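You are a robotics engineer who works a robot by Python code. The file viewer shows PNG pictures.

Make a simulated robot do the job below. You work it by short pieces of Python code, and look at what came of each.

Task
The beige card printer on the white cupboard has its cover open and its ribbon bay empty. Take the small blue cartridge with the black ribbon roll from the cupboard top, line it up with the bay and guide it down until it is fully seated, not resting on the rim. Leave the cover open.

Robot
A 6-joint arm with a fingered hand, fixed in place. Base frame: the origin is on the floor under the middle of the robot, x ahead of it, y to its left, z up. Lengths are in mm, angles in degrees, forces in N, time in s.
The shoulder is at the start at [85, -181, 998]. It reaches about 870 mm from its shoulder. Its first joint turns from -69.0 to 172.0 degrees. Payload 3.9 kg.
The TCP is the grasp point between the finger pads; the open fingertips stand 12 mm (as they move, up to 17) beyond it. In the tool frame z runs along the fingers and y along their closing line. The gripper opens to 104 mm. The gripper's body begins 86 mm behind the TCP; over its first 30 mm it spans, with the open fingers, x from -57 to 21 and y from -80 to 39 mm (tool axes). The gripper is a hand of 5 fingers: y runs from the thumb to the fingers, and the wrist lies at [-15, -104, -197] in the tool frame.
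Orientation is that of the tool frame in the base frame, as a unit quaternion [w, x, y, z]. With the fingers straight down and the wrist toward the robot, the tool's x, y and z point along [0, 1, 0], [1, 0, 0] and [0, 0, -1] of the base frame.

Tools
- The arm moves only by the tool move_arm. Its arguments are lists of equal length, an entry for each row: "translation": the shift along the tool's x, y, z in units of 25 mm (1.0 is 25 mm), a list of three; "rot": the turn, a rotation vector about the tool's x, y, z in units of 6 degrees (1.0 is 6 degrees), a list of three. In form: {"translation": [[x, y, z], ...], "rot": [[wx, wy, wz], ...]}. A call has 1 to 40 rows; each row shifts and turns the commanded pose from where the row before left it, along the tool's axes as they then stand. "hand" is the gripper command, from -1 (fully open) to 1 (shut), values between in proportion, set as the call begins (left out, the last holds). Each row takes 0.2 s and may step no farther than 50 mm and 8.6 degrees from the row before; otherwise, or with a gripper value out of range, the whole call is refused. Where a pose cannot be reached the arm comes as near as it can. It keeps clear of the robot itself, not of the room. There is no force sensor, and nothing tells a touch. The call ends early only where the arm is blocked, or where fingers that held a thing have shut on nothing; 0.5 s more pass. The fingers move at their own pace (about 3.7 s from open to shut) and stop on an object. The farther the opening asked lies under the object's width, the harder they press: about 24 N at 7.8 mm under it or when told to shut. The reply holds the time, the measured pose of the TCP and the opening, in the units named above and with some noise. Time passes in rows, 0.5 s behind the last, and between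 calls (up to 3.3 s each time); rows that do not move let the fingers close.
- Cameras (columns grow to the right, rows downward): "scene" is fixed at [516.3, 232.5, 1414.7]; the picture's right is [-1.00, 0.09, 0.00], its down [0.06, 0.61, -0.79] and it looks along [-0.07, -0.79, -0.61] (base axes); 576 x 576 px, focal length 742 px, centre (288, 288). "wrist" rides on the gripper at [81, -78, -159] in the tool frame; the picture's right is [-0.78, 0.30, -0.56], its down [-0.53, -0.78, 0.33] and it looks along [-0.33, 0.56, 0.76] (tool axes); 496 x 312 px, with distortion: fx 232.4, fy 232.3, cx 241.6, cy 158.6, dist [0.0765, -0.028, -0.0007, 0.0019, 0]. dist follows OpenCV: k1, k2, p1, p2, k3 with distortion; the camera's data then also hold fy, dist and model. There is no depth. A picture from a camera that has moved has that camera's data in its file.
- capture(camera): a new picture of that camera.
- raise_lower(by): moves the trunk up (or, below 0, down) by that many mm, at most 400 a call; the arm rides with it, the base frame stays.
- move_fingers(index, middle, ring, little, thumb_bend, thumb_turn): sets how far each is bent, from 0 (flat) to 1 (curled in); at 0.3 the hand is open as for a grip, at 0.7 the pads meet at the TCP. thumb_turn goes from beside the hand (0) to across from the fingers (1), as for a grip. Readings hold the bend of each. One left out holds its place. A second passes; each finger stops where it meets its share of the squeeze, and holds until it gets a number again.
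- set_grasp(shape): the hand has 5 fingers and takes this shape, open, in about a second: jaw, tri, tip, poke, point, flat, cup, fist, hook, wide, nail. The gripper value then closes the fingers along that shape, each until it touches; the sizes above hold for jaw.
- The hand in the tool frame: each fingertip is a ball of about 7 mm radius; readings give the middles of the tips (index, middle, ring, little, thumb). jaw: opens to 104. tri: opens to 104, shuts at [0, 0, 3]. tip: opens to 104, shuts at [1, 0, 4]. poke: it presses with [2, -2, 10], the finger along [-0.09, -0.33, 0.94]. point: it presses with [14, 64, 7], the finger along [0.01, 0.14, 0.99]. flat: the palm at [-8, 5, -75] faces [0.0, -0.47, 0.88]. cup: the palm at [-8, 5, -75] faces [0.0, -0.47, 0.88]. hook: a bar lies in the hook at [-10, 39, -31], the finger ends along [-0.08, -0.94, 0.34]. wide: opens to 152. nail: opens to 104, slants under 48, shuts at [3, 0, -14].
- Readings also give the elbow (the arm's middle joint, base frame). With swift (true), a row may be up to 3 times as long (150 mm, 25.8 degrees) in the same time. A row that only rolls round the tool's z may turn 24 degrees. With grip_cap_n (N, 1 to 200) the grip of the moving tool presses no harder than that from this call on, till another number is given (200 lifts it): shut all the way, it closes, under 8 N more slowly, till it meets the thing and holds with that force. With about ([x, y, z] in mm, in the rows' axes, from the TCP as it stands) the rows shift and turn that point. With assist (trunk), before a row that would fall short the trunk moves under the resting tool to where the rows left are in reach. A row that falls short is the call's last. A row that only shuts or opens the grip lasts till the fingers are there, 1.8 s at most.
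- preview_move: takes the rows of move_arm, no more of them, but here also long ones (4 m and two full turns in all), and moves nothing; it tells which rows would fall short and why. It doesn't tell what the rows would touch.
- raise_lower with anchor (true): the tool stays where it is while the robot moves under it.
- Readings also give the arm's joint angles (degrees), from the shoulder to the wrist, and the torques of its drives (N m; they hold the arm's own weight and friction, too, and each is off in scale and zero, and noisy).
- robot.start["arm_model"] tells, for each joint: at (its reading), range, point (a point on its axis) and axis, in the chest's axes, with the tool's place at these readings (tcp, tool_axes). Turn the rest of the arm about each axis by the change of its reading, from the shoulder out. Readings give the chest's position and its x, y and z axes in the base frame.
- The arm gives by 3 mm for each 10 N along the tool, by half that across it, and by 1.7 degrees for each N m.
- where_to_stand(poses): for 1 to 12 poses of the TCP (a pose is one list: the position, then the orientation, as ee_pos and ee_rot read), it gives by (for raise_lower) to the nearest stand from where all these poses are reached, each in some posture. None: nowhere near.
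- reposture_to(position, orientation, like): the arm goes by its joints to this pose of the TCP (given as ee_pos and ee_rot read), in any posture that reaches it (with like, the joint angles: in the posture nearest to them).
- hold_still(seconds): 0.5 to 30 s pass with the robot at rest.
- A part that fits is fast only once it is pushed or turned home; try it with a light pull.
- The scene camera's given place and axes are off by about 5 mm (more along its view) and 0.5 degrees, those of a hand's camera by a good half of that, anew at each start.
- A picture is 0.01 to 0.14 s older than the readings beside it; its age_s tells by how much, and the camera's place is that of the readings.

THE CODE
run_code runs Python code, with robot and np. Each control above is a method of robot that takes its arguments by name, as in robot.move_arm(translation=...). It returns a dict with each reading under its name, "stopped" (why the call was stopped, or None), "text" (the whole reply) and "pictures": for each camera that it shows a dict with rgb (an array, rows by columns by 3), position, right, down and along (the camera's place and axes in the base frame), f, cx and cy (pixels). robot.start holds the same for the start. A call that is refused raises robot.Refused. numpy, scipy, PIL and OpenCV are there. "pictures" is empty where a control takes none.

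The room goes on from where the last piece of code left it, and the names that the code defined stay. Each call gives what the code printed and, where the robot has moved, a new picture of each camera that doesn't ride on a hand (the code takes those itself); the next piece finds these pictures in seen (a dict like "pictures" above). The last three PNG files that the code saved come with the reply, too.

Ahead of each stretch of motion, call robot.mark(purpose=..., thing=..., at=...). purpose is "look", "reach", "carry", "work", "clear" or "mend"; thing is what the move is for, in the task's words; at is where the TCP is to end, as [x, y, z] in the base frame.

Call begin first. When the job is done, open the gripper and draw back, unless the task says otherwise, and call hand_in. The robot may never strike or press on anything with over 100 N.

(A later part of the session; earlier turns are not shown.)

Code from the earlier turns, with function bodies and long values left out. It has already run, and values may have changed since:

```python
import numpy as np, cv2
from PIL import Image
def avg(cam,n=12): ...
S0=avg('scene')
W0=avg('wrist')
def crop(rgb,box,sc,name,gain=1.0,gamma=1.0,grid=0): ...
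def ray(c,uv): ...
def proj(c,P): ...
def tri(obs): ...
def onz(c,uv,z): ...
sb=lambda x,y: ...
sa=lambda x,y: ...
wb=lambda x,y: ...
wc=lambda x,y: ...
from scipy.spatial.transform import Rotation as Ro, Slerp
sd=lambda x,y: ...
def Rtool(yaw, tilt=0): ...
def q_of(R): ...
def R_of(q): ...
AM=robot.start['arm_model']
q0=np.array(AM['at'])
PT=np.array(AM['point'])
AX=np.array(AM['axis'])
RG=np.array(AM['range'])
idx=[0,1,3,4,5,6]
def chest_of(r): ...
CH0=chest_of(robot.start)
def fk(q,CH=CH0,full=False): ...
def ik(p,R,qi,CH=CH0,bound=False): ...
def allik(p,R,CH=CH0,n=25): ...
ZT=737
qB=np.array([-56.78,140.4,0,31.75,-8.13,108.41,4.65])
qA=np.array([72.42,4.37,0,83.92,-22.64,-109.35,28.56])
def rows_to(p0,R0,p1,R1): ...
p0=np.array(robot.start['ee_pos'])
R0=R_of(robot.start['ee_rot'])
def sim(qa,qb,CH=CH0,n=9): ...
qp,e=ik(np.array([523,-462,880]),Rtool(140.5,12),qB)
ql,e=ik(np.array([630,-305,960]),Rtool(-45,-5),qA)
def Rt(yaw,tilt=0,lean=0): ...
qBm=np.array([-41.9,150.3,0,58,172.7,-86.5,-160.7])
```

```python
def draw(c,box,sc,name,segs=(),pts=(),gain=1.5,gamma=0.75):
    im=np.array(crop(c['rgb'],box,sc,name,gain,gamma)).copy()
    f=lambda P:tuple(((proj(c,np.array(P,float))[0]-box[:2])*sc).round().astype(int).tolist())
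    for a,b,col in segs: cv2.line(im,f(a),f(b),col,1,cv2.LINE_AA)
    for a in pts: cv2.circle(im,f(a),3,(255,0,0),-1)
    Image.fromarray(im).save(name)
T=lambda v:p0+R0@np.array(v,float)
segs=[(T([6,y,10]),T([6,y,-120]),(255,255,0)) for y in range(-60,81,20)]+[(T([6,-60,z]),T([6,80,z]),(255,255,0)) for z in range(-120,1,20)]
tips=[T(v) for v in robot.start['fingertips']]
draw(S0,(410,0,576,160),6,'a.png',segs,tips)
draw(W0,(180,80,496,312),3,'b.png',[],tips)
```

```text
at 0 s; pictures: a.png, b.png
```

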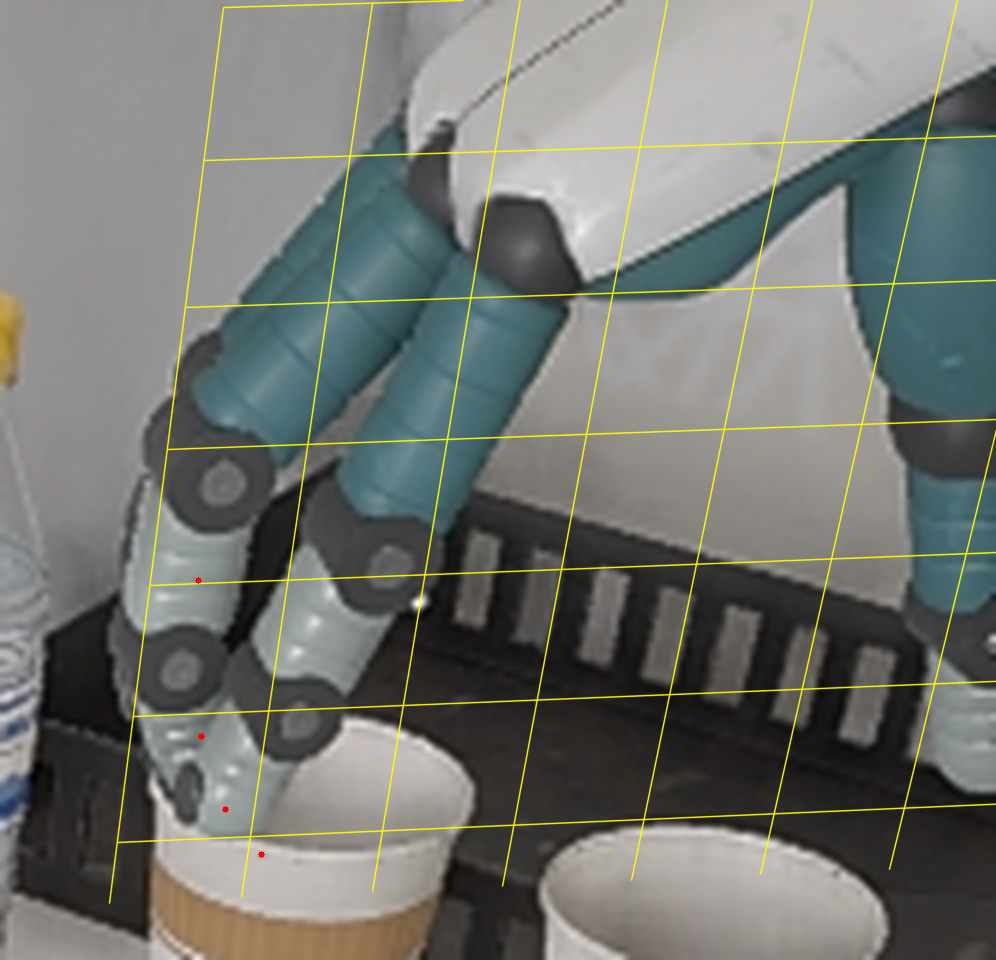

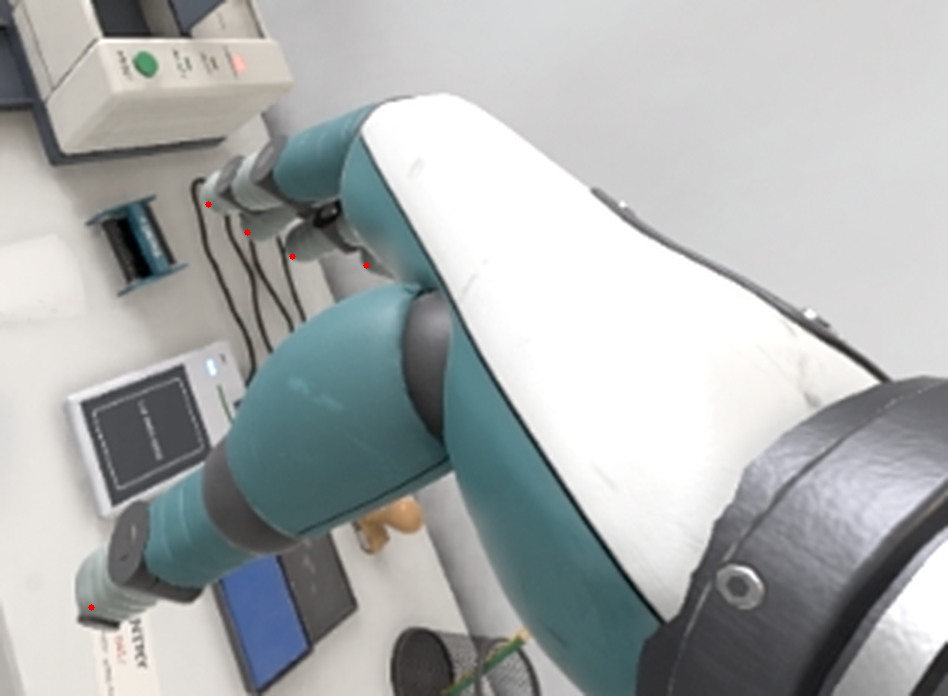

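```python
from scipy.optimize import minimize
AXn=AX/np.maximum(np.linalg.norm(AX,axis=1,keepdims=True),1e-9)
def rod(a,th):
    K=np.array([[0,-a[2],a[1]],[a[2],0,-a[0]],[-a[1],a[0],0]])
    return np.eye(3)+np.sin(th)[:,None,None]*K+(1-np.cos(th))[:,None,None]*(K@K)
TA=np.array(AM['tool_axes']).T; TP=np.array(AM['tcp'])
def fkv(Q,CH=CH0):
    n=len(Q);R=np.tile(CH[1],(n,1,1));t=np.tile(CH[0],(n,1));P=[];A=[]
    for i in idx:
        P.append(R@PT[i]+t);A.append(R@AXn[i])
        Ri=rod(AXn[i],np.radians(Q[:,i]-q0[i]))
        t=t+np.einsum('nij,nj->ni',R,PT[i]-Ri@PT[i]);R=R@Ri
    p=R@TP+t
    J=np.stack([np.concatenate([np.cross(a,p-x)/300,a],1) for a,x in zip(A,P)],2)
    return p,R@TA,P,J
def lin(a,b,n=25): return a+np.linspace(0,1,n)[:,None]*(b-a)
def segm(a,b,CH=CH0):
    p,R,P,J=fkv(lin(a,b),CH)
    L=np.linalg.norm(np.diff(p,axis=0),axis=1).sum()
    ang=np.degrees(np.arccos(np.clip((np.einsum('nij,nij->n',R[1:],R[:-1])/np.einsum('nij,nij->n',R[1:],R[1:])*3-1)/2,-1,1))).sum()
    d=p[-1]-p[0];D=np.linalg.norm(d)+1e-6;d/=D;l=np.clip((p-p[0])@d,0,D)
    dev=np.linalg.norm(p-p[0]-l[:,None]*d,axis=1).max()
    return dict(L=L,ang=ang,dev=dev,sink=min(p[0,2],p[-1,2])-p[:,2].min(),zmin=p[:,2].min(),smax=((p[:,0]-p[:,1])/2**.5).max(),tilt=np.degrees(np.arccos(np.clip(-R[:,2,2],-1,1))).max(),det=np.linalg.det(J),p=p,P=P)
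def show(m): print({k:round(float(v),2) for k,v in m.items() if np.ndim(v)==0 and k!='P'},'det',m['det'][::3]*10)
qp,e=ik(np.array([523,-462,850]),Rtool(140.5,5),qB);print(qp)
sg=np.sign(np.linalg.det(fkv(qp[None])[3]))[0]
print([np.linalg.det(fkv(x[None])[3]) for x in (q0,qp,qB,qA)])
def full(x): q=np.zeros(7);q[idx]=x;return q
def cost1(x):
    v=full(x);a=segm(q0,v);b=segm(v,qp)
    return a['L']+b['L']+2*(a['ang']+b['ang'])+10*max(0,a['dev']-160)+10*max(0,a['sink']-30)+10*max(0,950-a['zmin'])+2e4*max(0,0.1-(sg*b['det']).min())
bd=[(RG[i,0]+8,RG[i,1]-6) for i in idx]
rng=np.random.default_rng(1);res=[]
for k in range(6):
    x0=np.array([20,130,95,0,40,100])+rng.normal(0,1,6)*[20,8,15,30,10,50]
    r=minimize(cost1,np.clip(x0,*np.array(bd).T),bounds=bd,method='Powell',options=dict(maxfev=2500));res.append((r.fun,r.x))
for f_,x in sorted(res,key=lambda a:a[0])[:4]:
    v=full(x);print(round(f_),v,fk(v)[0]);show(segm(q0,v));show(segm(v,qp))
```

```text
[-42.05 139.45   0.    41.13 -15.57 106.32   9.04]
[array([0.23]), array([-0.95]), array([-0.7]), array([-1.36])]
1121 [  4.7   91.67   0.   100.77  32.77  20.96  26.82] [ 624.13 -414.63  950.  ]
{'L': 552.29, 'ang': 80.06, 'dev': 156.47, 'sink': 0.0, 'zmin': 950.0, 'smax': 755.7, 'tilt': 57.8} det [ 2.27  2.34  2.33  2.21  1.89  1.32  0.53 -0.32 -1.  ]
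{'L': 171.42, 'ang': 118.52, 'dev': 28.85, 'sink': 2.25, 'zmin': 847.75, 'smax': 749.25, 'tilt': 57.8} det [ -1.    -2.09  -3.68  -5.59  -7.54  -9.17 -10.16 -10.3   -9.51]
1133 [ -3.61 104.5    0.    97.8   51.71  23.98  61.18] [ 631.49 -410.28  950.01]
{'L': 541.44, 'ang': 65.36, 'dev': 143.07, 'sink': 0.0, 'zmin': 950.01, 'smax': 753.01, 'tilt': 49.16} det [ 2.27  2.46  2.52  2.42  2.09  1.5   0.62 -0.46 -1.62]
{'L': 176.09, 'ang': 142.21, 'dev': 26.06, 'sink': 1.04, 'zmin': 848.96, 'smax': 745.45, 'tilt': 49.06} det [ -1.62  -3.08  -4.87  -6.76  -8.51  -9.82 -10.49 -10.38  -9.51]
1212 [ 17.08  84.93   0.   109.84  31.1   40.28  26.96] [ 551.09 -299.22 1083.59]
{'L': 471.54, 'ang': 107.04, 'dev': 135.22, 'sink': 0.0, 'zmin': 1083.59, 'smax': 657.08, 'tilt': 82.95} det [ 2.27  2.11  1.89  1.58  1.12  0.49 -0.23 -0.81 -1.  ]
{'L': 294.95, 'ang': 115.94, 'dev': 30.0, 'sink': 0.0, 'zmin': 850.0, 'smax': 697.06, 'tilt': 82.95} det [ -1.    -2.06  -3.6   -5.47  -7.4   -9.05 -10.09 -10.28  -9.51]
1221 [17.27 91.67  0.   97.24 13.19 16.47 41.4 ] [ 626.95 -436.69 1049.04]
{'L': 540.87, 'ang': 94.97, 'dev': 160.0, 'sink': 0.0, 'zmin': 1049.04, 'smax': 762.79, 'tilt': 66.31} det [ 2.27  2.48  2.63  2.64  2.37  1.73  0.78 -0.25 -1.  ]
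{'L': 249.43, 'ang': 120.3, 'dev': 41.91, 'sink': 0.0, 'zmin': 850.0, 'smax': 766.62, 'tilt': 64.92} det [ -1.    -2.11  -3.71  -5.62  -7.56  -9.19 -10.19 -10.32  -9.51]
at 0 s; pictures: none, as the robot has not moved
```

```python
HP=np.array([[6,58,3,9],[0,-60,2,9],[-28,58,0,9],[-43,57,-19,9],[-11,65,-43,10],[6,31,-83,14],[-45,28,-90,14],[-15,-20,-110,40],[-15,-65,-150,45],[81,-78,-159,35],[-15,-104,-197,55],[0,0,25,52]],float)
def boxd(X,lo,hi):
    Y=np.stack([(X[...,0]-X[...,1])/2**.5,(X[...,0]+X[...,1])/2**.5,X[...,2]],-1)
    return np.linalg.norm(np.maximum(0,np.maximum(np.array(lo)-Y,Y-np.array(hi))),axis=-1)
OB={'printer':([645,135,737],[870,335,879]),'cover':([733,184,870],[760,276,980]),'wall':([950,-2000,0],[1500,2000,3000]),'top':([495,-900,0],[955,480,737]),'stuff':([560,-900,737],[955,-380,980]),'stamp':([700,-400,737],[955,-200,820])}
def clear(Q,CH=CH0,names=None):
    p,R,P,J=fkv(Q,CH);X=p[:,None]+np.einsum('nij,kj->nki',R,HP[:,:3])
    X=np.concatenate([X,np.stack([P[2],(P[2]+P[4])/2,P[4]],1)],1);rad=np.r_[HP[:,3],60,50,55]
    return {k:(boxd(X,*v)-rad).min() for k,v in OB.items() if names is None or k in names}
def cost1(x):
    v=full(x);a=segm(q0,v);b=segm(v,qp)
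    c=min(clear(lin(q0,v)).values());c2=min(clear(lin(v,qp),names=['printer','cover']).values())
    return a['L']+b['L']+2*(a['ang']+b['ang'])+10*max(0,a['dev']-155)+10*max(0,a['sink']-30)+10*max(0,120-c)+10*max(0,35-c2)+2e4*max(0,0.2-(sg*b['det']).min())
res=[]
for k in range(6):
    x0=np.array([10,105,110,40,35,60])+rng.normal(0,1,6)*[8,8,8,20,8,30]
    r=minimize(cost1,np.clip(x0,*np.array(bd).T),bounds=bd,method='Nelder-Mead',options=dict(maxfev=1500));res.append((r.fun,r.x))
res1=sorted(res,key=lambda a:a[0])
for f_,x in res1[:3]:
    v=full(x);print(round(f_),v,fk(v)[0]);show(segm(q0,v));show(segm(v,qp));print(clear(lin(q0,v)),clear(lin(v,qp)))
```

```text
1495 [ 31.84 100.19   0.    81.52   8.14  33.74 110.07] [ 550.69 -461.08 1234.  ]
{'L': 547.81, 'ang': 118.01, 'dev': 155.0, 'sink': 0.0, 'zmin': 1117.9, 'smax': 715.43, 'tilt': 82.17} det [ 2.27  2.76  3.1   3.14  2.66  1.57  0.02 -1.62 -2.86]
{'L': 401.33, 'ang': 153.53, 'dev': 46.49, 'sink': 0.0, 'zmin': 850.0, 'smax': 750.71, 'tilt': 67.56} det [ -2.86  -4.27  -5.81  -7.34  -8.67  -9.66 -10.17 -10.12  -9.51]
{'printer': np.float64(293.9850858471366), 'cover': np.float64(211.6894347762494), 'wall': np.float64(173.0678599974674), 'top': np.float64(272.25670660208795), 'stuff': np.float64(119.99999665776494), 'stamp': np.float64(302.5572572110752)} {'printer': np.float64(34.72323524391942), 'cover': np.float64(59.08451958662357), 'wall': np.float64(113.43342873905237), 'top': np.float64(36.095774011739195), 'stuff': np.float64(119.99999665776494), 'stamp': np.float64(191.39907754206473)}
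1519 [ 32.73 100.11   0.    80.83   6.8   26.81  78.17] [ 567.92 -508.38 1237.35]
{'L': 544.9, 'ang': 113.68, 'dev': 145.42, 'sink': 0.0, 'zmin': 1117.9, 'smax': 761.06, 'tilt': 79.58} det [ 2.27  2.79  3.19  3.31  2.94  1.96  0.5  -1.09 -2.37]
{'L': 411.83, 'ang': 142.15, 'dev': 52.85, 'sink': 0.0, 'zmin': 850.0, 'smax': 781.86, 'tilt': 70.58} det [ -2.37  -3.79  -5.4   -7.02  -8.47  -9.56 -10.15 -10.13  -9.51]
{'printer': np.float64(294.49894090470525), 'cover': np.float64(226.53258177009536), 'wall': np.float64(121.95474646138189), 'top': np.float64(272.1110035905838), 'stuff': np.float64(119.95063372077482), 'stamp': np.float64(304.67775477529597)} {'printer': np.float64(29.94663414669077), 'cover': np.float64(60.14799680128074), 'wall': np.float64(100.5990248524854), 'top': np.float64(36.095774011739195), 'stuff': np.float64(119.95063372077482), 'stamp': np.float64(191.39907754206473)}
1532 [ 29.74 100.36   0.    87.43   1.75  21.66  58.66] [ 592.55 -480.22 1200.2 ]
{'L': 542.48, 'ang': 115.62, 'dev': 155.0, 'sink': 0.0, 'zmin': 1117.9, 'smax': 758.56, 'tilt': 78.09} det [ 2.27  2.75  3.15  3.33  3.06  2.2   0.84 -0.72 -2.02]
{'L': 379.24, 'ang': 127.28, 'dev': 53.31, 'sink': 0.0, 'zmin': 850.0, 'smax': 780.81, 'tilt': 72.93} det [ -2.02  -3.47  -5.17  -6.94  -8.54  -9.75 -10.38 -10.31  -9.51]
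{'printer': np.float64(264.49549544393267), 'cover': np.float64(179.6548934642836), 'wall': np.float64(120.69406738506973), 'top': np.float64(272.3802874916454), 'stuff': np.float64(120.0000117069564), 'stamp': np.float64(299.82837061259295)} {'printer': np.float64(22.528589580669973), 'cover': np.float64(49.34269420064865), 'wall': np.float64(99.64520512156275), 'top': np.float64(36.095774011739195), 'stuff': np.float64(120.0000117069564), 'stamp': np.float64(191.39907754206473)}
at 0 s; pictures: none, as the robot has not moved
```

```python
CH1=(CH0[0]+[-15,0,90],CH0[1])
qs,e=ik(np.array([515,-458,950]),Rtool(140.5,6),qB,CH1);print(qs,e)
ql,e=ik(np.array([632,-310,950]),Rtool(-45,-3),qA,CH1);print(ql,e)
def cost2(x,pr=False):
    a_,b_=full(x[:6]),full(x[6:]);A=segm(qs,a_,CH1);B=segm(a_,b_,CH1);C=segm(b_,ql,CH1)
    c=clear(lin(a_,b_),CH1);c2=clear(np.r_[lin(qs,a_),lin(b_,ql)],CH1)
    if pr:
        print(a_,fk(a_,CH1)[0],b_,fk(b_,CH1)[0]);[show(m) for m in (A,B,C)];print(c,c2)
    return sum(m['L']+2*m['ang'] for m in (A,B,C))+3*max(m['tilt'] for m in (A,B,C))+10*max(0,B['dev']-150)+10*max(0,B['sink']-30)+10*max(0,90-min(c.values()))+10*max(0,0-min(c2.values()))+2e4*max(0,0.2-(sg*A['det']).min())+2e4*max(0,0.2-(sg*C['det']).min())
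res=[]
import time;t0=time.time()
for k in range(4):
    x0=np.r_[(qs+0.3*(ql-qs))[idx],(qs+0.7*(ql-qs))[idx]]+np.array([10,0,45,0,0,0]*2)+rng.normal(0,6,12)
    r=minimize(cost2,x0,bounds=bd*2,method='Nelder-Mead',options=dict(maxfev=2500,adaptive=True));res.append((r.fun,r.x))
    if time.time()-t0>60: break
res2=sorted(res,key=lambda a:a[0])
for f_,x in res2[:3]: print(round(f_));cost2(x,True)
```

```text
[-41.6  140.43   0.    40.3  -15.14 106.71   9.61] 5.996539556900422e-13
[  68.52    0.54    0.     88.73  -27.95 -107.7    28.07] 5.739527910416458e-13
1459
[12.74 95.88  0.   89.07 -3.92 27.39 22.2 ] [ 613.36 -466.61 1110.13] [ 33.93  38.51   0.   135.15 -14.64 -90.85  15.85] [ 490.77 -443.02 1030.63]
{'L': 215.91, 'ang': 97.7, 'dev': 42.1, 'sink': 0.0, 'zmin': 950.0, 'smax': 767.68, 'tilt': 74.62} det [ -9.41 -10.25 -10.33  -9.69  -8.45  -6.83  -5.06  -3.39  -2.01]
{'L': 178.18, 'ang': 89.89, 'dev': 24.12, 'sink': 0.0, 'zmin': 1030.63, 'smax': 780.08, 'tilt': 79.32} det [-2.01 -0.72 -0.16 -0.24 -0.7  -1.29 -1.77 -2.02 -2.  ]
{'L': 248.31, 'ang': 51.26, 'dev': 54.71, 'sink': 3.21, 'zmin': 946.79, 'smax': 701.38, 'tilt': 48.16} det [ -2.    -3.16  -4.5   -6.    -7.59  -9.19 -10.73 -12.12 -13.29]
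{'printer': np.float64(119.6836077434082), 'cover': np.float64(88.97630532365142), 'wall': np.float64(94.32561937121682), 'top': np.float64(88.93128528629097), 'stuff': np.float64(106.15163794853831), 'stamp': np.float64(236.60540000974044)} {'printer': np.float64(-8.994237533017099), 'cover': np.float64(-9.00333544795118), 'wall': np.float64(111.6991076401946), 'top': np.float64(81.2376346949527), 'stuff': np.float64(149.49858872243595), 'stamp': np.float64(209.9039135907213)}
1468
[  9.04 106.11   0.    82.82 -20.97  35.12  21.94] [ 609.94 -484.46 1099.14] [ 33.68  27.32   0.   134.06 -26.08 -85.77  27.64] [ 499.02 -422.43 1020.65]
{'L': 207.18, 'ang': 81.84, 'dev': 43.9, 'sink': 0.0, 'zmin': 950.0, 'smax': 775.31, 'tilt': 74.21} det [ -9.41 -10.33 -10.67 -10.43  -9.66  -8.47  -7.02  -5.46  -3.94]
{'L': 177.45, 'ang': 127.3, 'dev': 16.74, 'sink': 0.0, 'zmin': 1020.65, 'smax': 785.06, 'tilt': 86.06} det [-3.94 -1.59 -0.28 -0.03 -0.56 -1.43 -2.24 -2.72 -2.79]
{'L': 218.19, 'ang': 46.26, 'dev': 47.54, 'sink': 3.35, 'zmin': 946.65, 'smax': 692.83, 'tilt': 46.98} det [ -2.79  -3.96  -5.27  -6.7   -8.18  -9.64 -11.03 -12.27 -13.29]
{'printer': np.float64(97.02917684997408), 'cover': np.float64(89.35143995910101), 'wall': np.float64(89.35452445923875), 'top': np.float64(89.3516140656346), 'stuff': np.float64(106.30662363461488), 'stamp': np.float64(233.36661563294933)} {'printer': np.float64(-8.999490313299702), 'cover': np.float64(-9.0), 'wall': np.float64(102.67037055019728), 'top': np.float64(87.89996292752028), 'stuff': np.float64(196.0815551171599), 'stamp': np.float64(208.25357352181106)}
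1515
[ -2.29 124.26   0.   111.7    5.33  40.33  11.91] [ 525.92 -211.56 1017.94] [ 28.28 -13.69   0.   136.77 -55.62 -47.88  38.11] [ 491.39 -318.15 1052.22]
{'L': 270.25, 'ang': 53.99, 'dev': 35.63, 'sink': 7.75, 'zmin': 942.25, 'smax': 688.01, 'tilt': 52.1} det [ -9.41 -11.09 -11.99 -12.06 -11.35 -10.04  -8.33  -6.46  -4.65]
{'L': 188.57, 'ang': 155.88, 'dev': 56.03, 'sink': 0.89, 'zmin': 1017.06, 'smax': 596.37, 'tilt': 85.73} det [-4.65 -2.53 -0.92  0.02  0.26 -0.06 -0.74 -1.48 -2.  ]
{'L': 182.78, 'ang': 64.9, 'dev': 8.52, 'sink': 0.91, 'zmin': 949.09, 'smax': 667.54, 'tilt': 67.32} det [ -2.    -3.22  -4.71  -6.38  -8.15  -9.87 -11.39 -12.57 -13.29]
{'printer': np.float64(97.76530542003212), 'cover': np.float64(90.15610352524877), 'wall': np.float64(278.97597003845885), 'top': np.float64(116.668162435053), 'stuff': np.float64(107.76676685480842), 'stamp': np.float64(254.14160237077772)} {'printer': np.float64(-6.621946680755286), 'cover': np.float64(-1.2889082510388334), 'wall': np.float64(125.50303677502609), 'top': np.float64(129.25477668274686), 'stuff': np.float64(286.694264407087), 'stamp': np.float64(210.69529958544751)}
at 0 s; pictures: none, as the robot has not moved
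```

```python
HPfull=HP.copy(); HP=HPfull[:-1]
qp,e=ik(np.array([522,-460,850]),Rtool(140.5,5),qB)
def cost1(x):
    v=full(x);a=segm(q0,v);b=segm(v,qp)
    c=clear(lin(q0,v));c['stuff']+=40;c=min(c.values());c2=min(clear(lin(v,qp),names=['printer','cover']).values())
    return a['L']+b['L']+2*(a['ang']+b['ang'])+10*max(0,a['dev']-170)+10*max(0,a['sink']-30)+10*max(0,120-c)+10*max(0,40-c2)+2e4*max(0,0.2-(sg*b['det']).min())
res=[]
for k in range(10):
    x0=np.array([10,105,110,40,35,80])+rng.normal(0,1,6)*[8,8,8,25,8,40]
    r=minimize(cost1,np.clip(x0,*np.array(bd).T),bounds=bd,method='Nelder-Mead',options=dict(maxfev=1500));res.append((r.fun,r.x))
res1=sorted(res,key=lambda a:a[0])
for f_,x in res1[:4]:
    v=full(x);print(round(f_),v,fk(v)[0]);show(segm(q0,v));show(segm(v,qp));print({k:round(x) for k,x in clear(lin(q0,v)).items()},{k:round(x) for k,x in clear(lin(v,qp)).items()})
v=full(res1[0][1]);sim(q0,v,n=6);sim(v,qp,n=6)
```

```text
1267 [  5.74  90.47   0.   104.81  36.69  69.98  11.39] [ 503.14 -307.01 1070.79]
{'L': 515.12, 'ang': 125.66, 'dev': 167.99, 'sink': 0.0, 'zmin': 1070.79, 'smax': 656.83, 'tilt': 95.52} det [ 2.27  2.13  1.82  1.33  0.61 -0.3  -1.23 -1.88 -2.  ]
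{'L': 279.7, 'ang': 110.43, 'dev': 29.0, 'sink': 0.0, 'zmin': 850.0, 'smax': 694.38, 'tilt': 95.52} det [ -2.    -3.43  -5.06  -6.72  -8.25  -9.45 -10.17 -10.29  -9.76]
{'printer': 141, 'cover': 120, 'wall': 240, 'top': 172, 'stuff': 93, 'stamp': 172} {'printer': 40, 'cover': 78, 'wall': 116, 'top': 96, 'stuff': 93, 'stamp': 130}
1294 [ 9.98 90.34  0.   93.39 38.94 75.55 20.5 ] [ 507.14 -380.59 1108.45]
{'L': 528.71, 'ang': 128.13, 'dev': 170.0, 'sink': 0.0, 'zmin': 1108.45, 'smax': 690.55, 'tilt': 98.42} det [ 2.27  2.23  1.94  1.36  0.5  -0.54 -1.51 -2.08 -2.  ]
{'L': 276.63, 'ang': 115.97, 'dev': 24.17, 'sink': 0.0, 'zmin': 850.0, 'smax': 694.38, 'tilt': 98.42} det [ -2.    -3.56  -5.18  -6.74  -8.12  -9.18  -9.85 -10.05  -9.76]
{'printer': 177, 'cover': 129, 'wall': 197, 'top': 203, 'stuff': 94, 'stamp': 160} {'printer': 40, 'cover': 78, 'wall': 115, 'top': 96, 'stuff': 94, 'stamp': 140}
1295 [  0.    93.38   0.   105.17  55.3   78.06  20.57] [ 502.78 -344.21 1084.64]
{'L': 486.63, 'ang': 119.18, 'dev': 139.29, 'sink': 0.0, 'zmin': 1084.64, 'smax': 655.41, 'tilt': 102.16} det [ 2.27  2.06  1.64  1.03  0.26 -0.59 -1.38 -1.91 -2.  ]
{'L': 285.78, 'ang': 125.18, 'dev': 45.98, 'sink': 0.0, 'zmin': 850.0, 'smax': 694.38, 'tilt': 102.16} det [ -2.    -3.58  -5.27  -6.93  -8.39  -9.51 -10.15 -10.24  -9.76]
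{'printer': 145, 'cover': 121, 'wall': 232, 'top': 160, 'stuff': 95, 'stamp': 144} {'printer': 37, 'cover': 78, 'wall': 116, 'top': 96, 'stuff': 95, 'stamp': 137}
1298 [ -4.56  92.73   0.   105.74  52.31  81.55  42.23] [ 476.83 -330.62 1054.5 ]
{'L': 514.65, 'ang': 118.94, 'dev': 168.9, 'sink': 0.0, 'zmin': 1054.5, 'smax': 645.02, 'tilt': 98.34} det [ 2.27  2.05  1.61  0.99  0.2  -0.66 -1.46 -1.97 -2.  ]
{'L': 272.09, 'ang': 125.39, 'dev': 46.43, 'sink': 0.2, 'zmin': 849.8, 'smax': 694.38, 'tilt': 98.34} det [ -2.    -3.56  -5.24  -6.89  -8.35  -9.47 -10.12 -10.23  -9.76]
{'printer': 130, 'cover': 136, 'wall': 238, 'top': 132, 'stuff': 94, 'stamp': 127} {'printer': 38, 'cover': 78, 'wall': 116, 'top': 96, 'stuff': 94, 'stamp': 121}
 0.00 [ 255. -356. 1118.] dev 0 z [ 0. -0. -1.] y [ 1. -0.  0.] wr [ 151. -371. 1315.] el [ -72. -453. 1109.]
 0.20 [ 410. -359. 1171.] dev 87 z [ 0.42  0.07 -0.9 ] y [0.9  0.12 0.43] wr [ 235. -400. 1304.] el [ -13. -474. 1123.]
 0.40 [ 521. -360. 1211.] dev 150 z [ 0.74  0.15 -0.65] y [0.61 0.25 0.75] wr [ 315. -430. 1262.] el [  42. -490. 1114.]
 0.60 [ 576. -352. 1214.] dev 167 z [ 0.9   0.26 -0.34] y [0.22 0.38 0.9 ] wr [ 380. -457. 1191.] el [  86. -503. 1085.]
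 0.80 [ 570. -330. 1166.] dev 119 z [ 0.89  0.46 -0.06] y [-0.18  0.47  0.86] wr [ 420. -481. 1096.] el [ 111. -510. 1042.]
 1.00 [ 503. -307. 1071.] dev 0 z [0.7  0.71 0.1 ] y [-0.53  0.42  0.73] wr [ 428. -499.  985.] el [ 114. -513.  995.]
 0.00 [ 503. -307. 1071.] dev 0 z [0.7  0.71 0.1 ] y [-0.53  0.42  0.73] wr [ 428. -499.  985.] el [ 114. -513.  995.]
 0.20 [ 520. -333. 1004.] dev 20 z [ 0.7   0.68 -0.19] y [-0.49  0.66  0.56] wr [ 440. -542.  996.] el [ 132. -507. 1043.]
 0.40 [ 525. -364.  942.] dev 29 z [ 0.62  0.6  -0.5 ] y [-0.5   0.8   0.35] wr [ 463. -566. 1016.] el [ 166. -493. 1082.]
 0.60 [ 522. -400.  893.] dev 25 z [ 0.47  0.45 -0.76] y [-0.56  0.82  0.14] wr [ 498. -568. 1038.] el [ 211. -469. 1107.]
 0.80 [ 518. -435.  862.] dev 14 z [ 0.27  0.22 -0.94] y [-0.66  0.75 -0.01] wr [ 545. -547. 1054.] el [ 262. -437. 1115.]
 1.00 [ 522. -460.  850.] dev 0 z [ 0.07 -0.06 -1.  ] y [-0.77  0.63 -0.09] wr [ 599. -504. 1056.] el [ 313. -397. 1106.]
at 0 s; pictures: none, as the robot has not moved
```

```python
v=np.array([3,95,0,106,42,66,25.])
show(segm(q0,v));show(segm(v,qp));print({k:round(x) for k,x in clear(lin(q0,v)).items()},{k:round(x) for k,x in clear(lin(v,qp)).items()})
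pv,Rv=fk(v)
assert segm(q0,v)['dev']<175 and clear(lin(q0,v))['cover']>100
robot.mark(purpose='reach',thing='blue ribbon cartridge',at=[523,-462,782])
r=robot.set_grasp(shape='tip');print(r['text'])
try:
    r=robot.reposture_to(position=pv.tolist(),orientation=[float(x) for x in q_of(Rv)],like=v.tolist());print(r['text'])
except robot.Refused as e: print('refused',e)
W1=avg('wrist',6);crop(W1['rgb'],(0,0,496,312),2,'c.png',1.3,0.8)
```

```text
{'L': 506.2, 'ang': 115.54, 'dev': 158.09, 'sink': 0.0, 'zmin': 1061.46, 'smax': 653.63, 'tilt': 86.07} det [ 2.27  2.16  1.88  1.41  0.71 -0.21 -1.21 -2.07 -2.52]
{'L': 278.89, 'ang': 110.26, 'dev': 32.18, 'sink': 0.0, 'zmin': 850.0, 'smax': 694.38, 'tilt': 86.07} det [ -2.52  -3.96  -5.58  -7.2   -8.66  -9.78 -10.39 -10.4   -9.76]
{'printer': 127, 'cover': 116, 'wall': 241, 'top': 194, 'stuff': 98, 'stamp': 181} {'printer': 32, 'cover': 78, 'wall': 116, 'top': 96, 'stuff': 98, 'stamp': 145}
time: 0.9
ee_pos: [256.0, -359.5, 1115.1]
ee_rot: [-0.001, 0.707, 0.707, 0.001]
grip_width: 103.4
shape: tip
bend: [0.31, 0.9, 0.92, 0.92, 0.3, 0.97]
fingertips: [[0.4, 58.2, 2.9], [-9.4, -2.5, -43.0], [-25.6, -6.6, -49.7], [-35.9, -8.5, -55.0], [-0.7, -59.3, 1.8]]
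joint angles: [80.2, 124.9, 0.0, 128.5, 132.8, -91.9, 30.7]
joint torques: [-2.12, 5.19, -0.21, -4.99, -1.04, 0.63, -0.05]
elbow: [-69.7, -453.4, 1109.9]
trunk travel left (down, up): [-123.0, 334.0]
chest position: [46.3, -3.9, 1008.3]
chest axes: [[0.9582, 0.001, -0.2862], [0.0, 1.0, 0.0035], [0.2862, -0.0034, 0.9582]]
refused it found no way there; nothing moved
at 1 s; pictures: scene, c.png
```

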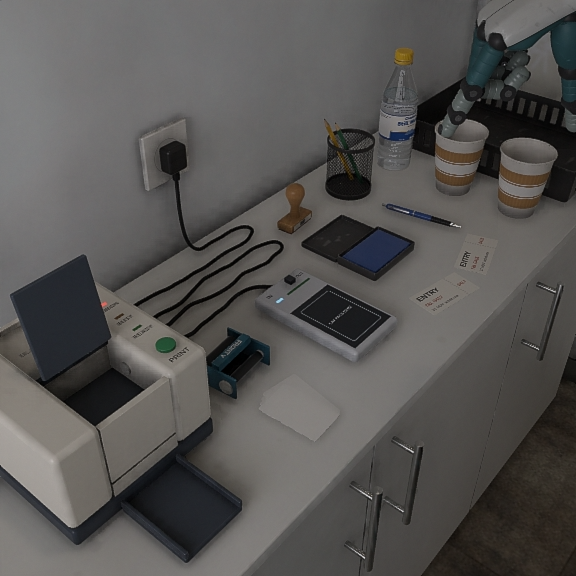

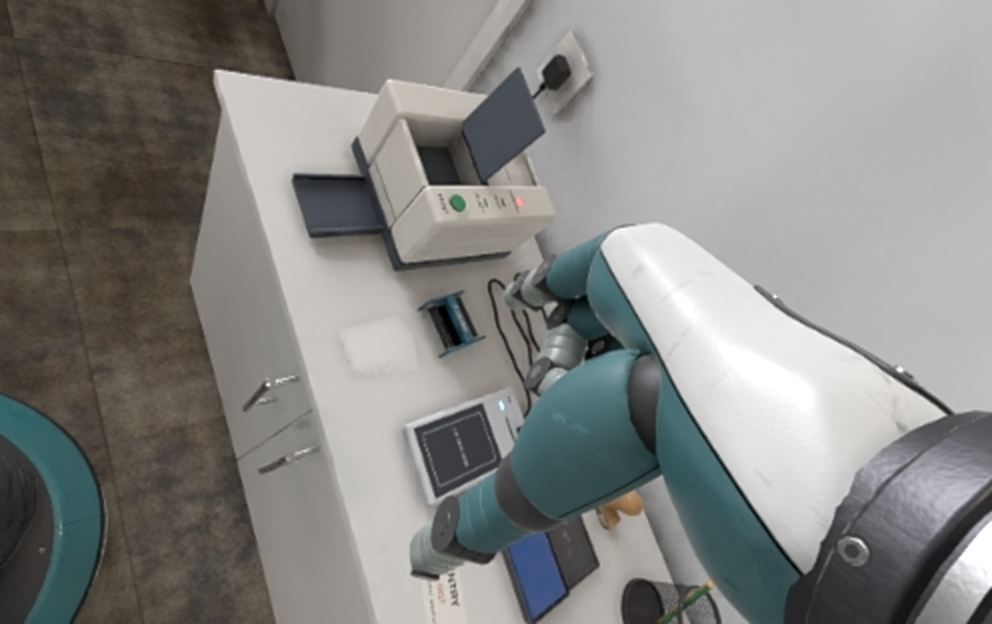

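```python
last=r
def pose(r): return np.array(r['ee_pos'],float),R_of(r['ee_rot'])
def mkrows(ps,Rs,pc,Rc):
    T_=[];R_=[]
    for p,R in zip(ps,Rs):
        t,w=rows_to(pc,Rc,p,R);T_.append(t);R_.append(w);pc,Rc=np.array(p),R
    return dict(translation=T_,rot=R_)
pc,Rc=pose(last)
pr=robot.preview_move(**mkrows([pv],[Rv],pc,Rc));print({k:x for k,x in pr.items() if k!='pictures'})
Q=np.r_[lin(q0,v,21)[1:],lin(v,qp,19)[1:]]
P_,R_,_,_=fkv(Q)
print(robot.preview_move(**mkrows(P_,R_,pc,Rc))['text'])
```

```text
{'stopped': None, 'text': "would fall short: row 1 (row 1: the arm can't take that pose from this posture; short by 257.0 mm and 104.0 degrees; another posture of the arm reaches the last pose; with assist the robot looks for a place from which the rows are in reach)\nfingertips at the last pose, as now bent (base frame): [[500.0, -274.0, 1116.0], [496.0, -335.0, 1069.0], [504.0, -351.0, 1073.0], [508.0, -362.0, 1077.0], [536.0, -315.0, 1012.0]]", 'would fall short': "row 1 (row 1: the arm can't take that pose from this posture; short by 257.0 mm and 104.0 degrees; another posture of the arm reaches the last pose; with assist the robot looks for a place from which the rows are in reach)", 'fingertips at the last pose, as now bent (base frame)': [[500.0, -274.0, 1116.0], [496.0, -335.0, 1069.0], [504.0, -351.0, 1073.0], [508.0, -362.0, 1077.0], [536.0, -315.0, 1012.0]]}
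every row is in reach
fingertips at the last pose, as now bent (base frame): [[478.0, -423.0, 845.0], [527.0, -452.0, 896.0], [540.0, -441.0, 904.0], [548.0, -434.0, 910.0], [568.0, -497.0, 857.0]]
at 1 s; pictures: scene
```

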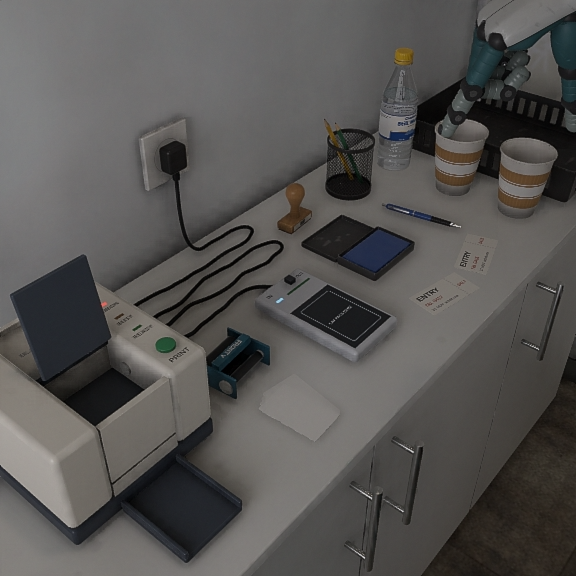

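```python
from math import comb
def bez(C,n):
    s=np.linspace(0,1,n)[:,None];m=len(C)-1
    return sum(comb(m,i)*s**i*(1-s)**(m-i)*C[i] for i in range(m+1))
def meas(Q,CH=CH0):
    p,R,P,J=fkv(Q,CH)
    dl=np.linalg.norm(np.diff(p,axis=0),axis=1)
    da=np.degrees(np.linalg.norm(R[1:]-R[:-1],axis=(1,2))/2**.5)
    return p,R,dl,da,np.linalg.det(J)
def resamp(Q,n,CH=CH0):
    p,R,dl,da,_=meas(Q,CH);dq=np.abs(np.diff(Q,axis=0)).max(1)
    c=np.r_[0,np.cumsum(np.sqrt((dl/35)**2+(da/7)**2+(dq/10)**2))];c/=c[-1]
    w=np.minimum(1,np.minimum(np.arange(1,n+1)/3,np.arange(n,0,-1)/4));s=np.cumsum(w)/w.sum()
    return np.stack([np.interp(s,c,Q[:,j]) for j in range(7)],1)
HP=np.array([[0,58,3,9],[0,-60,2,9],[-11,25,-30,12],[-40,15,-40,12],[6,31,-83,14],[-45,28,-90,14],[-15,-20,-110,40],[-15,-65,-150,45],[81,-78,-159,35],[-15,-104,-197,55]],float)
qp,e=ik(np.array([523,-461,835]),Rtool(140.5,3.5),qB);print(qp)
def costA(x,pr=False):
    Q=bez([q0,full(x[:6]),full(x[6:]),qp],40);p,R,dl,da,det=meas(Q);c=clear(Q)
    lim=np.maximum(0,np.maximum(RG[idx,0]+4-Q[:,idx],Q[:,idx]-RG[idx,1]+4)).sum()
    if pr: print(dl.sum(),da.sum(),{k:round(x) for k,x in c.items()},det[::3]);print(np.c_[Q[::4],p[::4]].round(0))
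    return np.sqrt(39*(dl**2).sum())+2.5*np.sqrt(39*(da**2).sum())+1.5*np.sqrt(39*(np.diff(Q,axis=0)**2).sum())+20*lim+10*max(0,55-c['printer'])+10*max(0,80-min(c['cover'],c['wall'],c['stuff'],c['stamp'],c['top']))
x0=np.r_[v[idx]*.7+q0[idx]*.3,v[idx]*.9+qp[idx]*.1]
rA=minimize(costA,x0,method='BFGS',options=dict(maxiter=80));costA(rA.x,True)
QA=bez([q0,full(rA.x[:6]),full(rA.x[6:]),qp],200)
for n in (40,36,32,16):
    P_,R_,_,_=fkv(resamp(QA,n));rw=mkrows(P_,R_,pc,Rc)
    print(n,np.linalg.norm(rw['translation'],axis=1).max()*25,np.linalg.norm(rw['rot'],axis=1).max()*6,robot.preview_move(**rw)['text'].split('\n')[0])
```

```text
[-45.19 139.66   0.    39.33 -13.93 106.93   8.1 ]
702.7639432941883 207.08023610228176 {'printer': 41, 'cover': 75, 'wall': 107, 'top': 82, 'stuff': 129, 'stamp': 146} [ 0.23  0.2   0.17  0.13  0.07 -0.02 -0.14 -0.28 -0.44 -0.61 -0.77 -0.9
 -0.95 -0.91]
[[  80.  125.    0.  128.  133.  -92.   31.  255. -356. 1118.]
 [  61.  118.    0.  126.  114.  -64.   29.  410. -355. 1128.]
 [  46.  112.    0.  121.   97.  -37.   28.  524. -359. 1135.]
 [  33.  107.    0.  115.   81.  -12.   27.  592. -375. 1138.]
 [  21.  105.    0.  107.   67.   12.   26.  621. -395. 1131.]
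 [  11.  104.    0.   98.   53.   34.   24.  623. -409. 1106.]
 [   1.  106.    0.   87.   40.   54.   22.  609. -415. 1060.]
 [  -9.  111.    0.   76.   26.   71.   20.  585. -420.  996.]
 [ -21.  118.    0.   63.   12.   86.   16.  556. -433.  927.]
 [ -34.  129.    0.   50.   -2.   99.   12.  529. -453.  869.]]
40 31.063490189582176 7.30335959170705 every row is in reach
36 34.65533668334494 8.155482866845325 every row is in reach
32 39.180353115333126 9.230583161584741 every row is in reach
16 81.16174513090556 19.29955151815241 would fall short: row 7 (row 7: the arm can't take that pose from this posture; short by 18.0 mm and 10.0 degrees; another posture of the arm reaches the last pose; with assist the robot looks for a place from which the rows are in reach)
at 1 s; pictures: scene
```

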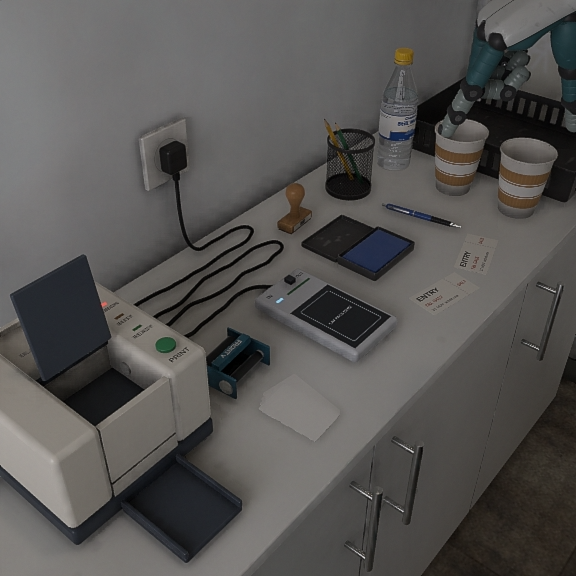

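```python
HPe=HP.copy()
HPc=np.r_[HPe[2:],[[x,y,z,3] for x in (-38,38) for y in (-34,34) for z in (8,44)]]
def plan_carry(qs,ql,CH,x0=None):
    global HP
    HP=HPc
    ps,Rs=fk(qs,CH);pl,Rl=fk(ql,CH)
    d0=ik(ps+[0,0,5],Rs@Ro.from_rotvec([0.01,0,0]).as_matrix(),qs,CH)[0]-qs
    def path(x,n): return bez([qs,qs+d0*16,full(x[:6]),full(x[6:12]),full(x[12:18]),ql],n)
    def cost(x,pr=False):
        Q=path(x,40);p,R,dl,da,det=meas(Q,CH);c=clear(Q[3:-4],CH);c2=clear(Q[-5:],CH,['printer','cover'])
        lim=np.maximum(0,np.maximum(RG[idx,0]+3-Q[:,idx],Q[:,idx]-RG[idx,1]+3)).sum()
        if pr: print(dl.sum(),da.sum(),{k:round(x) for k,x in c.items()},c2,det[::3],'tilt',np.degrees(np.arccos(-R[:,2,2])).max());print(np.c_[Q[::3],p[::3]].round(0))
        return np.sqrt(39*(dl**2).sum())+2.5*np.sqrt(39*(da**2).sum())+1.5*np.sqrt(39*(np.diff(Q,axis=0)**2).sum())+20*lim+10*max(0,45-c['printer'])+10*max(0,45-c['cover'])+10*max(0,70-c['wall'])+10*max(0,20-min(c2.values()))+3000*np.maximum(0,det+0.04).sum()
    if x0 is None: x0=np.r_[[5,115,90,-10,50,20],[25,70,130,-10,-30,20],[40,20,130,-20,-95,22]].astype(float)
    r=minimize(cost,x0,method='BFGS',options=dict(maxiter=80));cost(r.x,True)
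    return path(r.x,300),r.x
ql0,e=ik(np.array([632,-310,945]),Rtool(-45,-8),qA);print(ql0)
QC,xC=plan_carry(qp,ql0,CH0)
Qa=resamp(QA,40)
for n in (24,22,20):
    Q=np.r_[Qa[[4,8,11,13,14,15,16,17,18,19,21,25,30,35,39]],resamp(QC,n)]
    P_,R_,_,_=fkv(Q);print(n,robot.preview_move(**mkrows(P_,R_,pc,Rc))['text'].split('\n')[0])
```

```text
[  76.65   -0.92    0.     91.08  -33.61 -112.19   21.62]
243.39875943698092 212.73000057321832 {'printer': -3, 'cover': -3, 'wall': 121, 'top': 36, 'stuff': 93, 'stamp': 142} {'printer': np.float64(-3.0), 'cover': np.float64(-3.0)} [-0.91 -1.06 -1.12 -0.96 -0.62 -0.26 -0.06 -0.06 -0.17 -0.32 -0.48 -0.67
 -0.93 -1.27] tilt 55.38999468742953
[[ -45.  140.    0.   39.  -14.  107.    8.  523. -461.  835.]
 [ -37.  137.    0.   47.  -14.  101.   13.  529. -456.  854.]
 [ -30.  132.    0.   58.   -9.   88.   19.  542. -441.  857.]
 [ -22.  123.    0.   70.   -1.   72.   25.  561. -422.  859.]
 [ -15.  112.    0.   82.    6.   54.   28.  580. -407.  863.]
 [  -7.   98.    0.   94.   11.   35.   29.  595. -399.  867.]
 [   1.   84.    0.  105.   15.   14.   28.  606. -391.  870.]
 [  10.   69.    0.  113.   16.   -7.   25.  614. -380.  876.]
 [  19.   54.    0.  120.   14.  -28.   22.  621. -370.  887.]
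 [  30.   40.    0.  123.   11.  -49.   19.  625. -363.  901.]
 [  41.   27.    0.  123.    5.  -70.   17.  629. -355.  912.]
 [  53.   15.    0.  118.   -4.  -88.   18.  631. -343.  920.]
 [  65.    6.    0.  108.  -16. -103.   19.  632. -325.  930.]
 [  77.   -1.    0.   91.  -34. -112.   22.  632. -310.  945.]]
24 every row is in reach
22 every row is in reach
20 every row is in reach
at 1 s; pictures: scene
```

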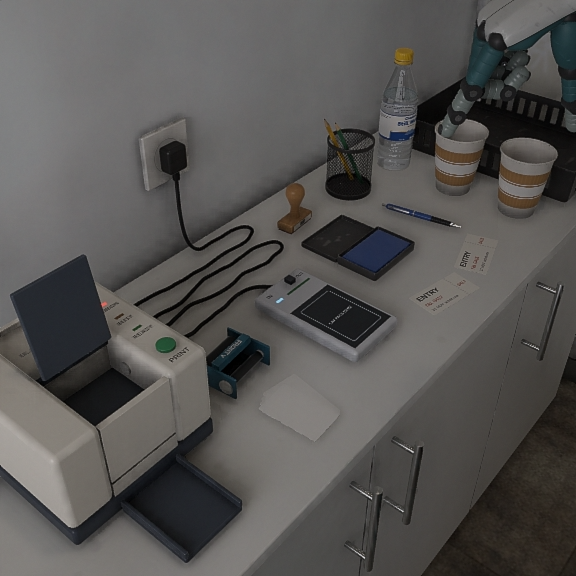

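```python
P_,R_,_,_=fkv(Qa)
off=pc-fk(q0)[0]
P_=P_+off*np.clip((40-np.arange(1,41))/18,0,1)[:,None]
rw=mkrows(P_,R_,pc,Rc);t=robot.preview_move(**rw)['text'];print(t)
if not t.startswith('every'):
    P_,R_,_,_=fkv(Qa);rw=mkrows(P_,R_,pc,Rc);t=robot.preview_move(**rw)['text'];print(t)
assert t.startswith('every')
robot.mark(purpose='reach',thing='blue ribbon cartridge',at=[523,-461,835])
last=robot.move_arm(**rw,hand=0.2);print(last['text'])
W1=avg('wrist',8);crop(W1['rgb'],(0,0,496,312),2,'c.png',1.3,0.8)
```

```text
every row is in reach
fingertips at the last pose, as now bent (base frame): [[478.0, -424.0, 832.0], [529.0, -454.0, 882.0], [542.0, -443.0, 889.0], [550.0, -436.0, 895.0], [568.0, -498.0, 841.0]]
time: 10.2
ee_pos: [523.2, -460.9, 838.9]
ee_rot: [0.013, -0.426, 0.904, -0.027]
grip_width: 40.8
shape: tip
bend: [0.53, 0.93, 0.95, 0.96, 0.54, 1.0]
fingertips: [[0.1, 28.5, 4.1], [-8.4, -4.2, -47.7], [-24.8, -7.5, -55.3], [-36.2, -8.0, -62.1], [-0.7, -28.9, 3.1]]
joint angles: [-42.5, 139.5, 0.0, 42.0, -15.1, 106.3, 9.3]
joint torques: [16.32, 7.06, -0.2, -5.91, 0.87, 0.62, 0.01]
elbow: [316.4, -396.1, 1100.9]
joints allow a turn about the tool's z of: [120.0, -40.0]
trunk travel left (down, up): [-123.0, 334.0]
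chest position: [50.6, -2.9, 1008.9]
chest axes: [[0.9573, 0.0011, -0.2892], [0.0, 1.0, 0.0038], [0.2892, -0.0036, 0.9572]]
at 10 s; pictures: scene, c.png
```

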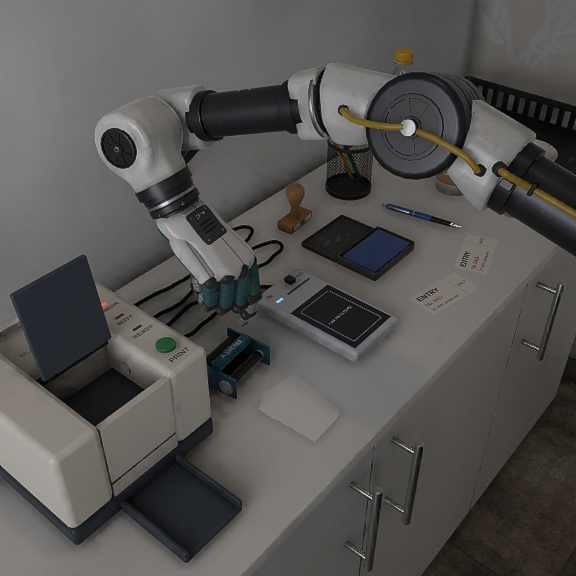

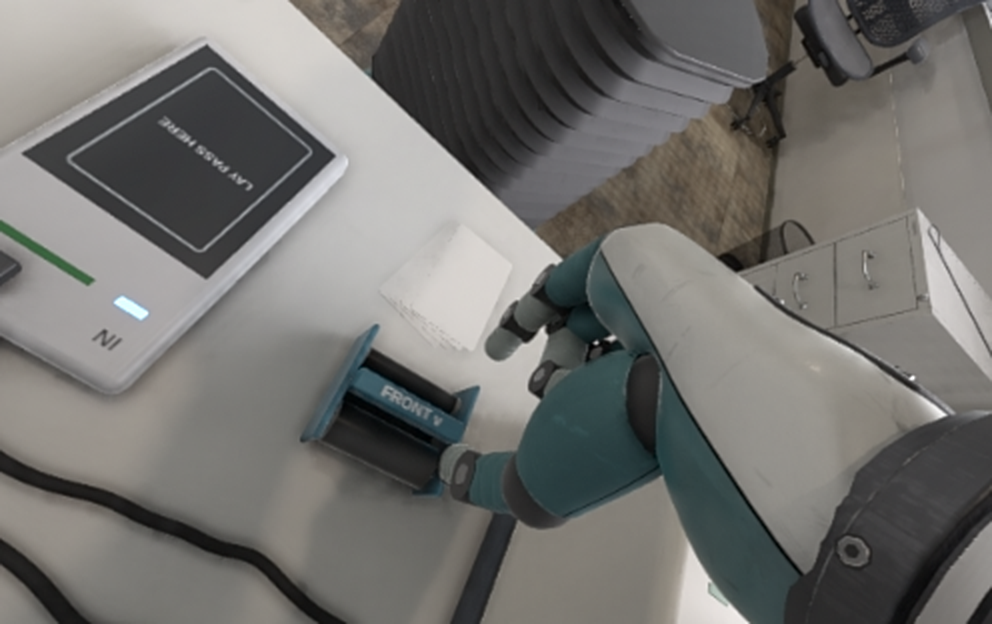

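```python
S1=avg('scene',10);W1=avg('wrist',12)
crop(W1['rgb'],(140,150,260,260),9,'a.png',1.8,0.7)
crop(S1['rgb'],(195,290,285,405),10,'b.png',1.8,0.7)
print({k:v for k,v in W1.items() if k!='rgb'})
```

```text
{'position': array([ 524.7, -565. , 1004.8]), 'right': array([0.24, 0.81, 0.54]), 'down': array([ 0.95, -0.09, -0.28]), 'along': array([-0.18,  0.58, -0.79]), 'f': 232.4, 'cx': 241.6, 'cy': 158.6, 'fy': 232.3, 'dist': array([ 0.08, -0.03, -0.  ,  0.  ,  0.  ]), 'model': 'radial', 'age_s': 0.043}
at 10 s; pictures: a.png, b.png
```

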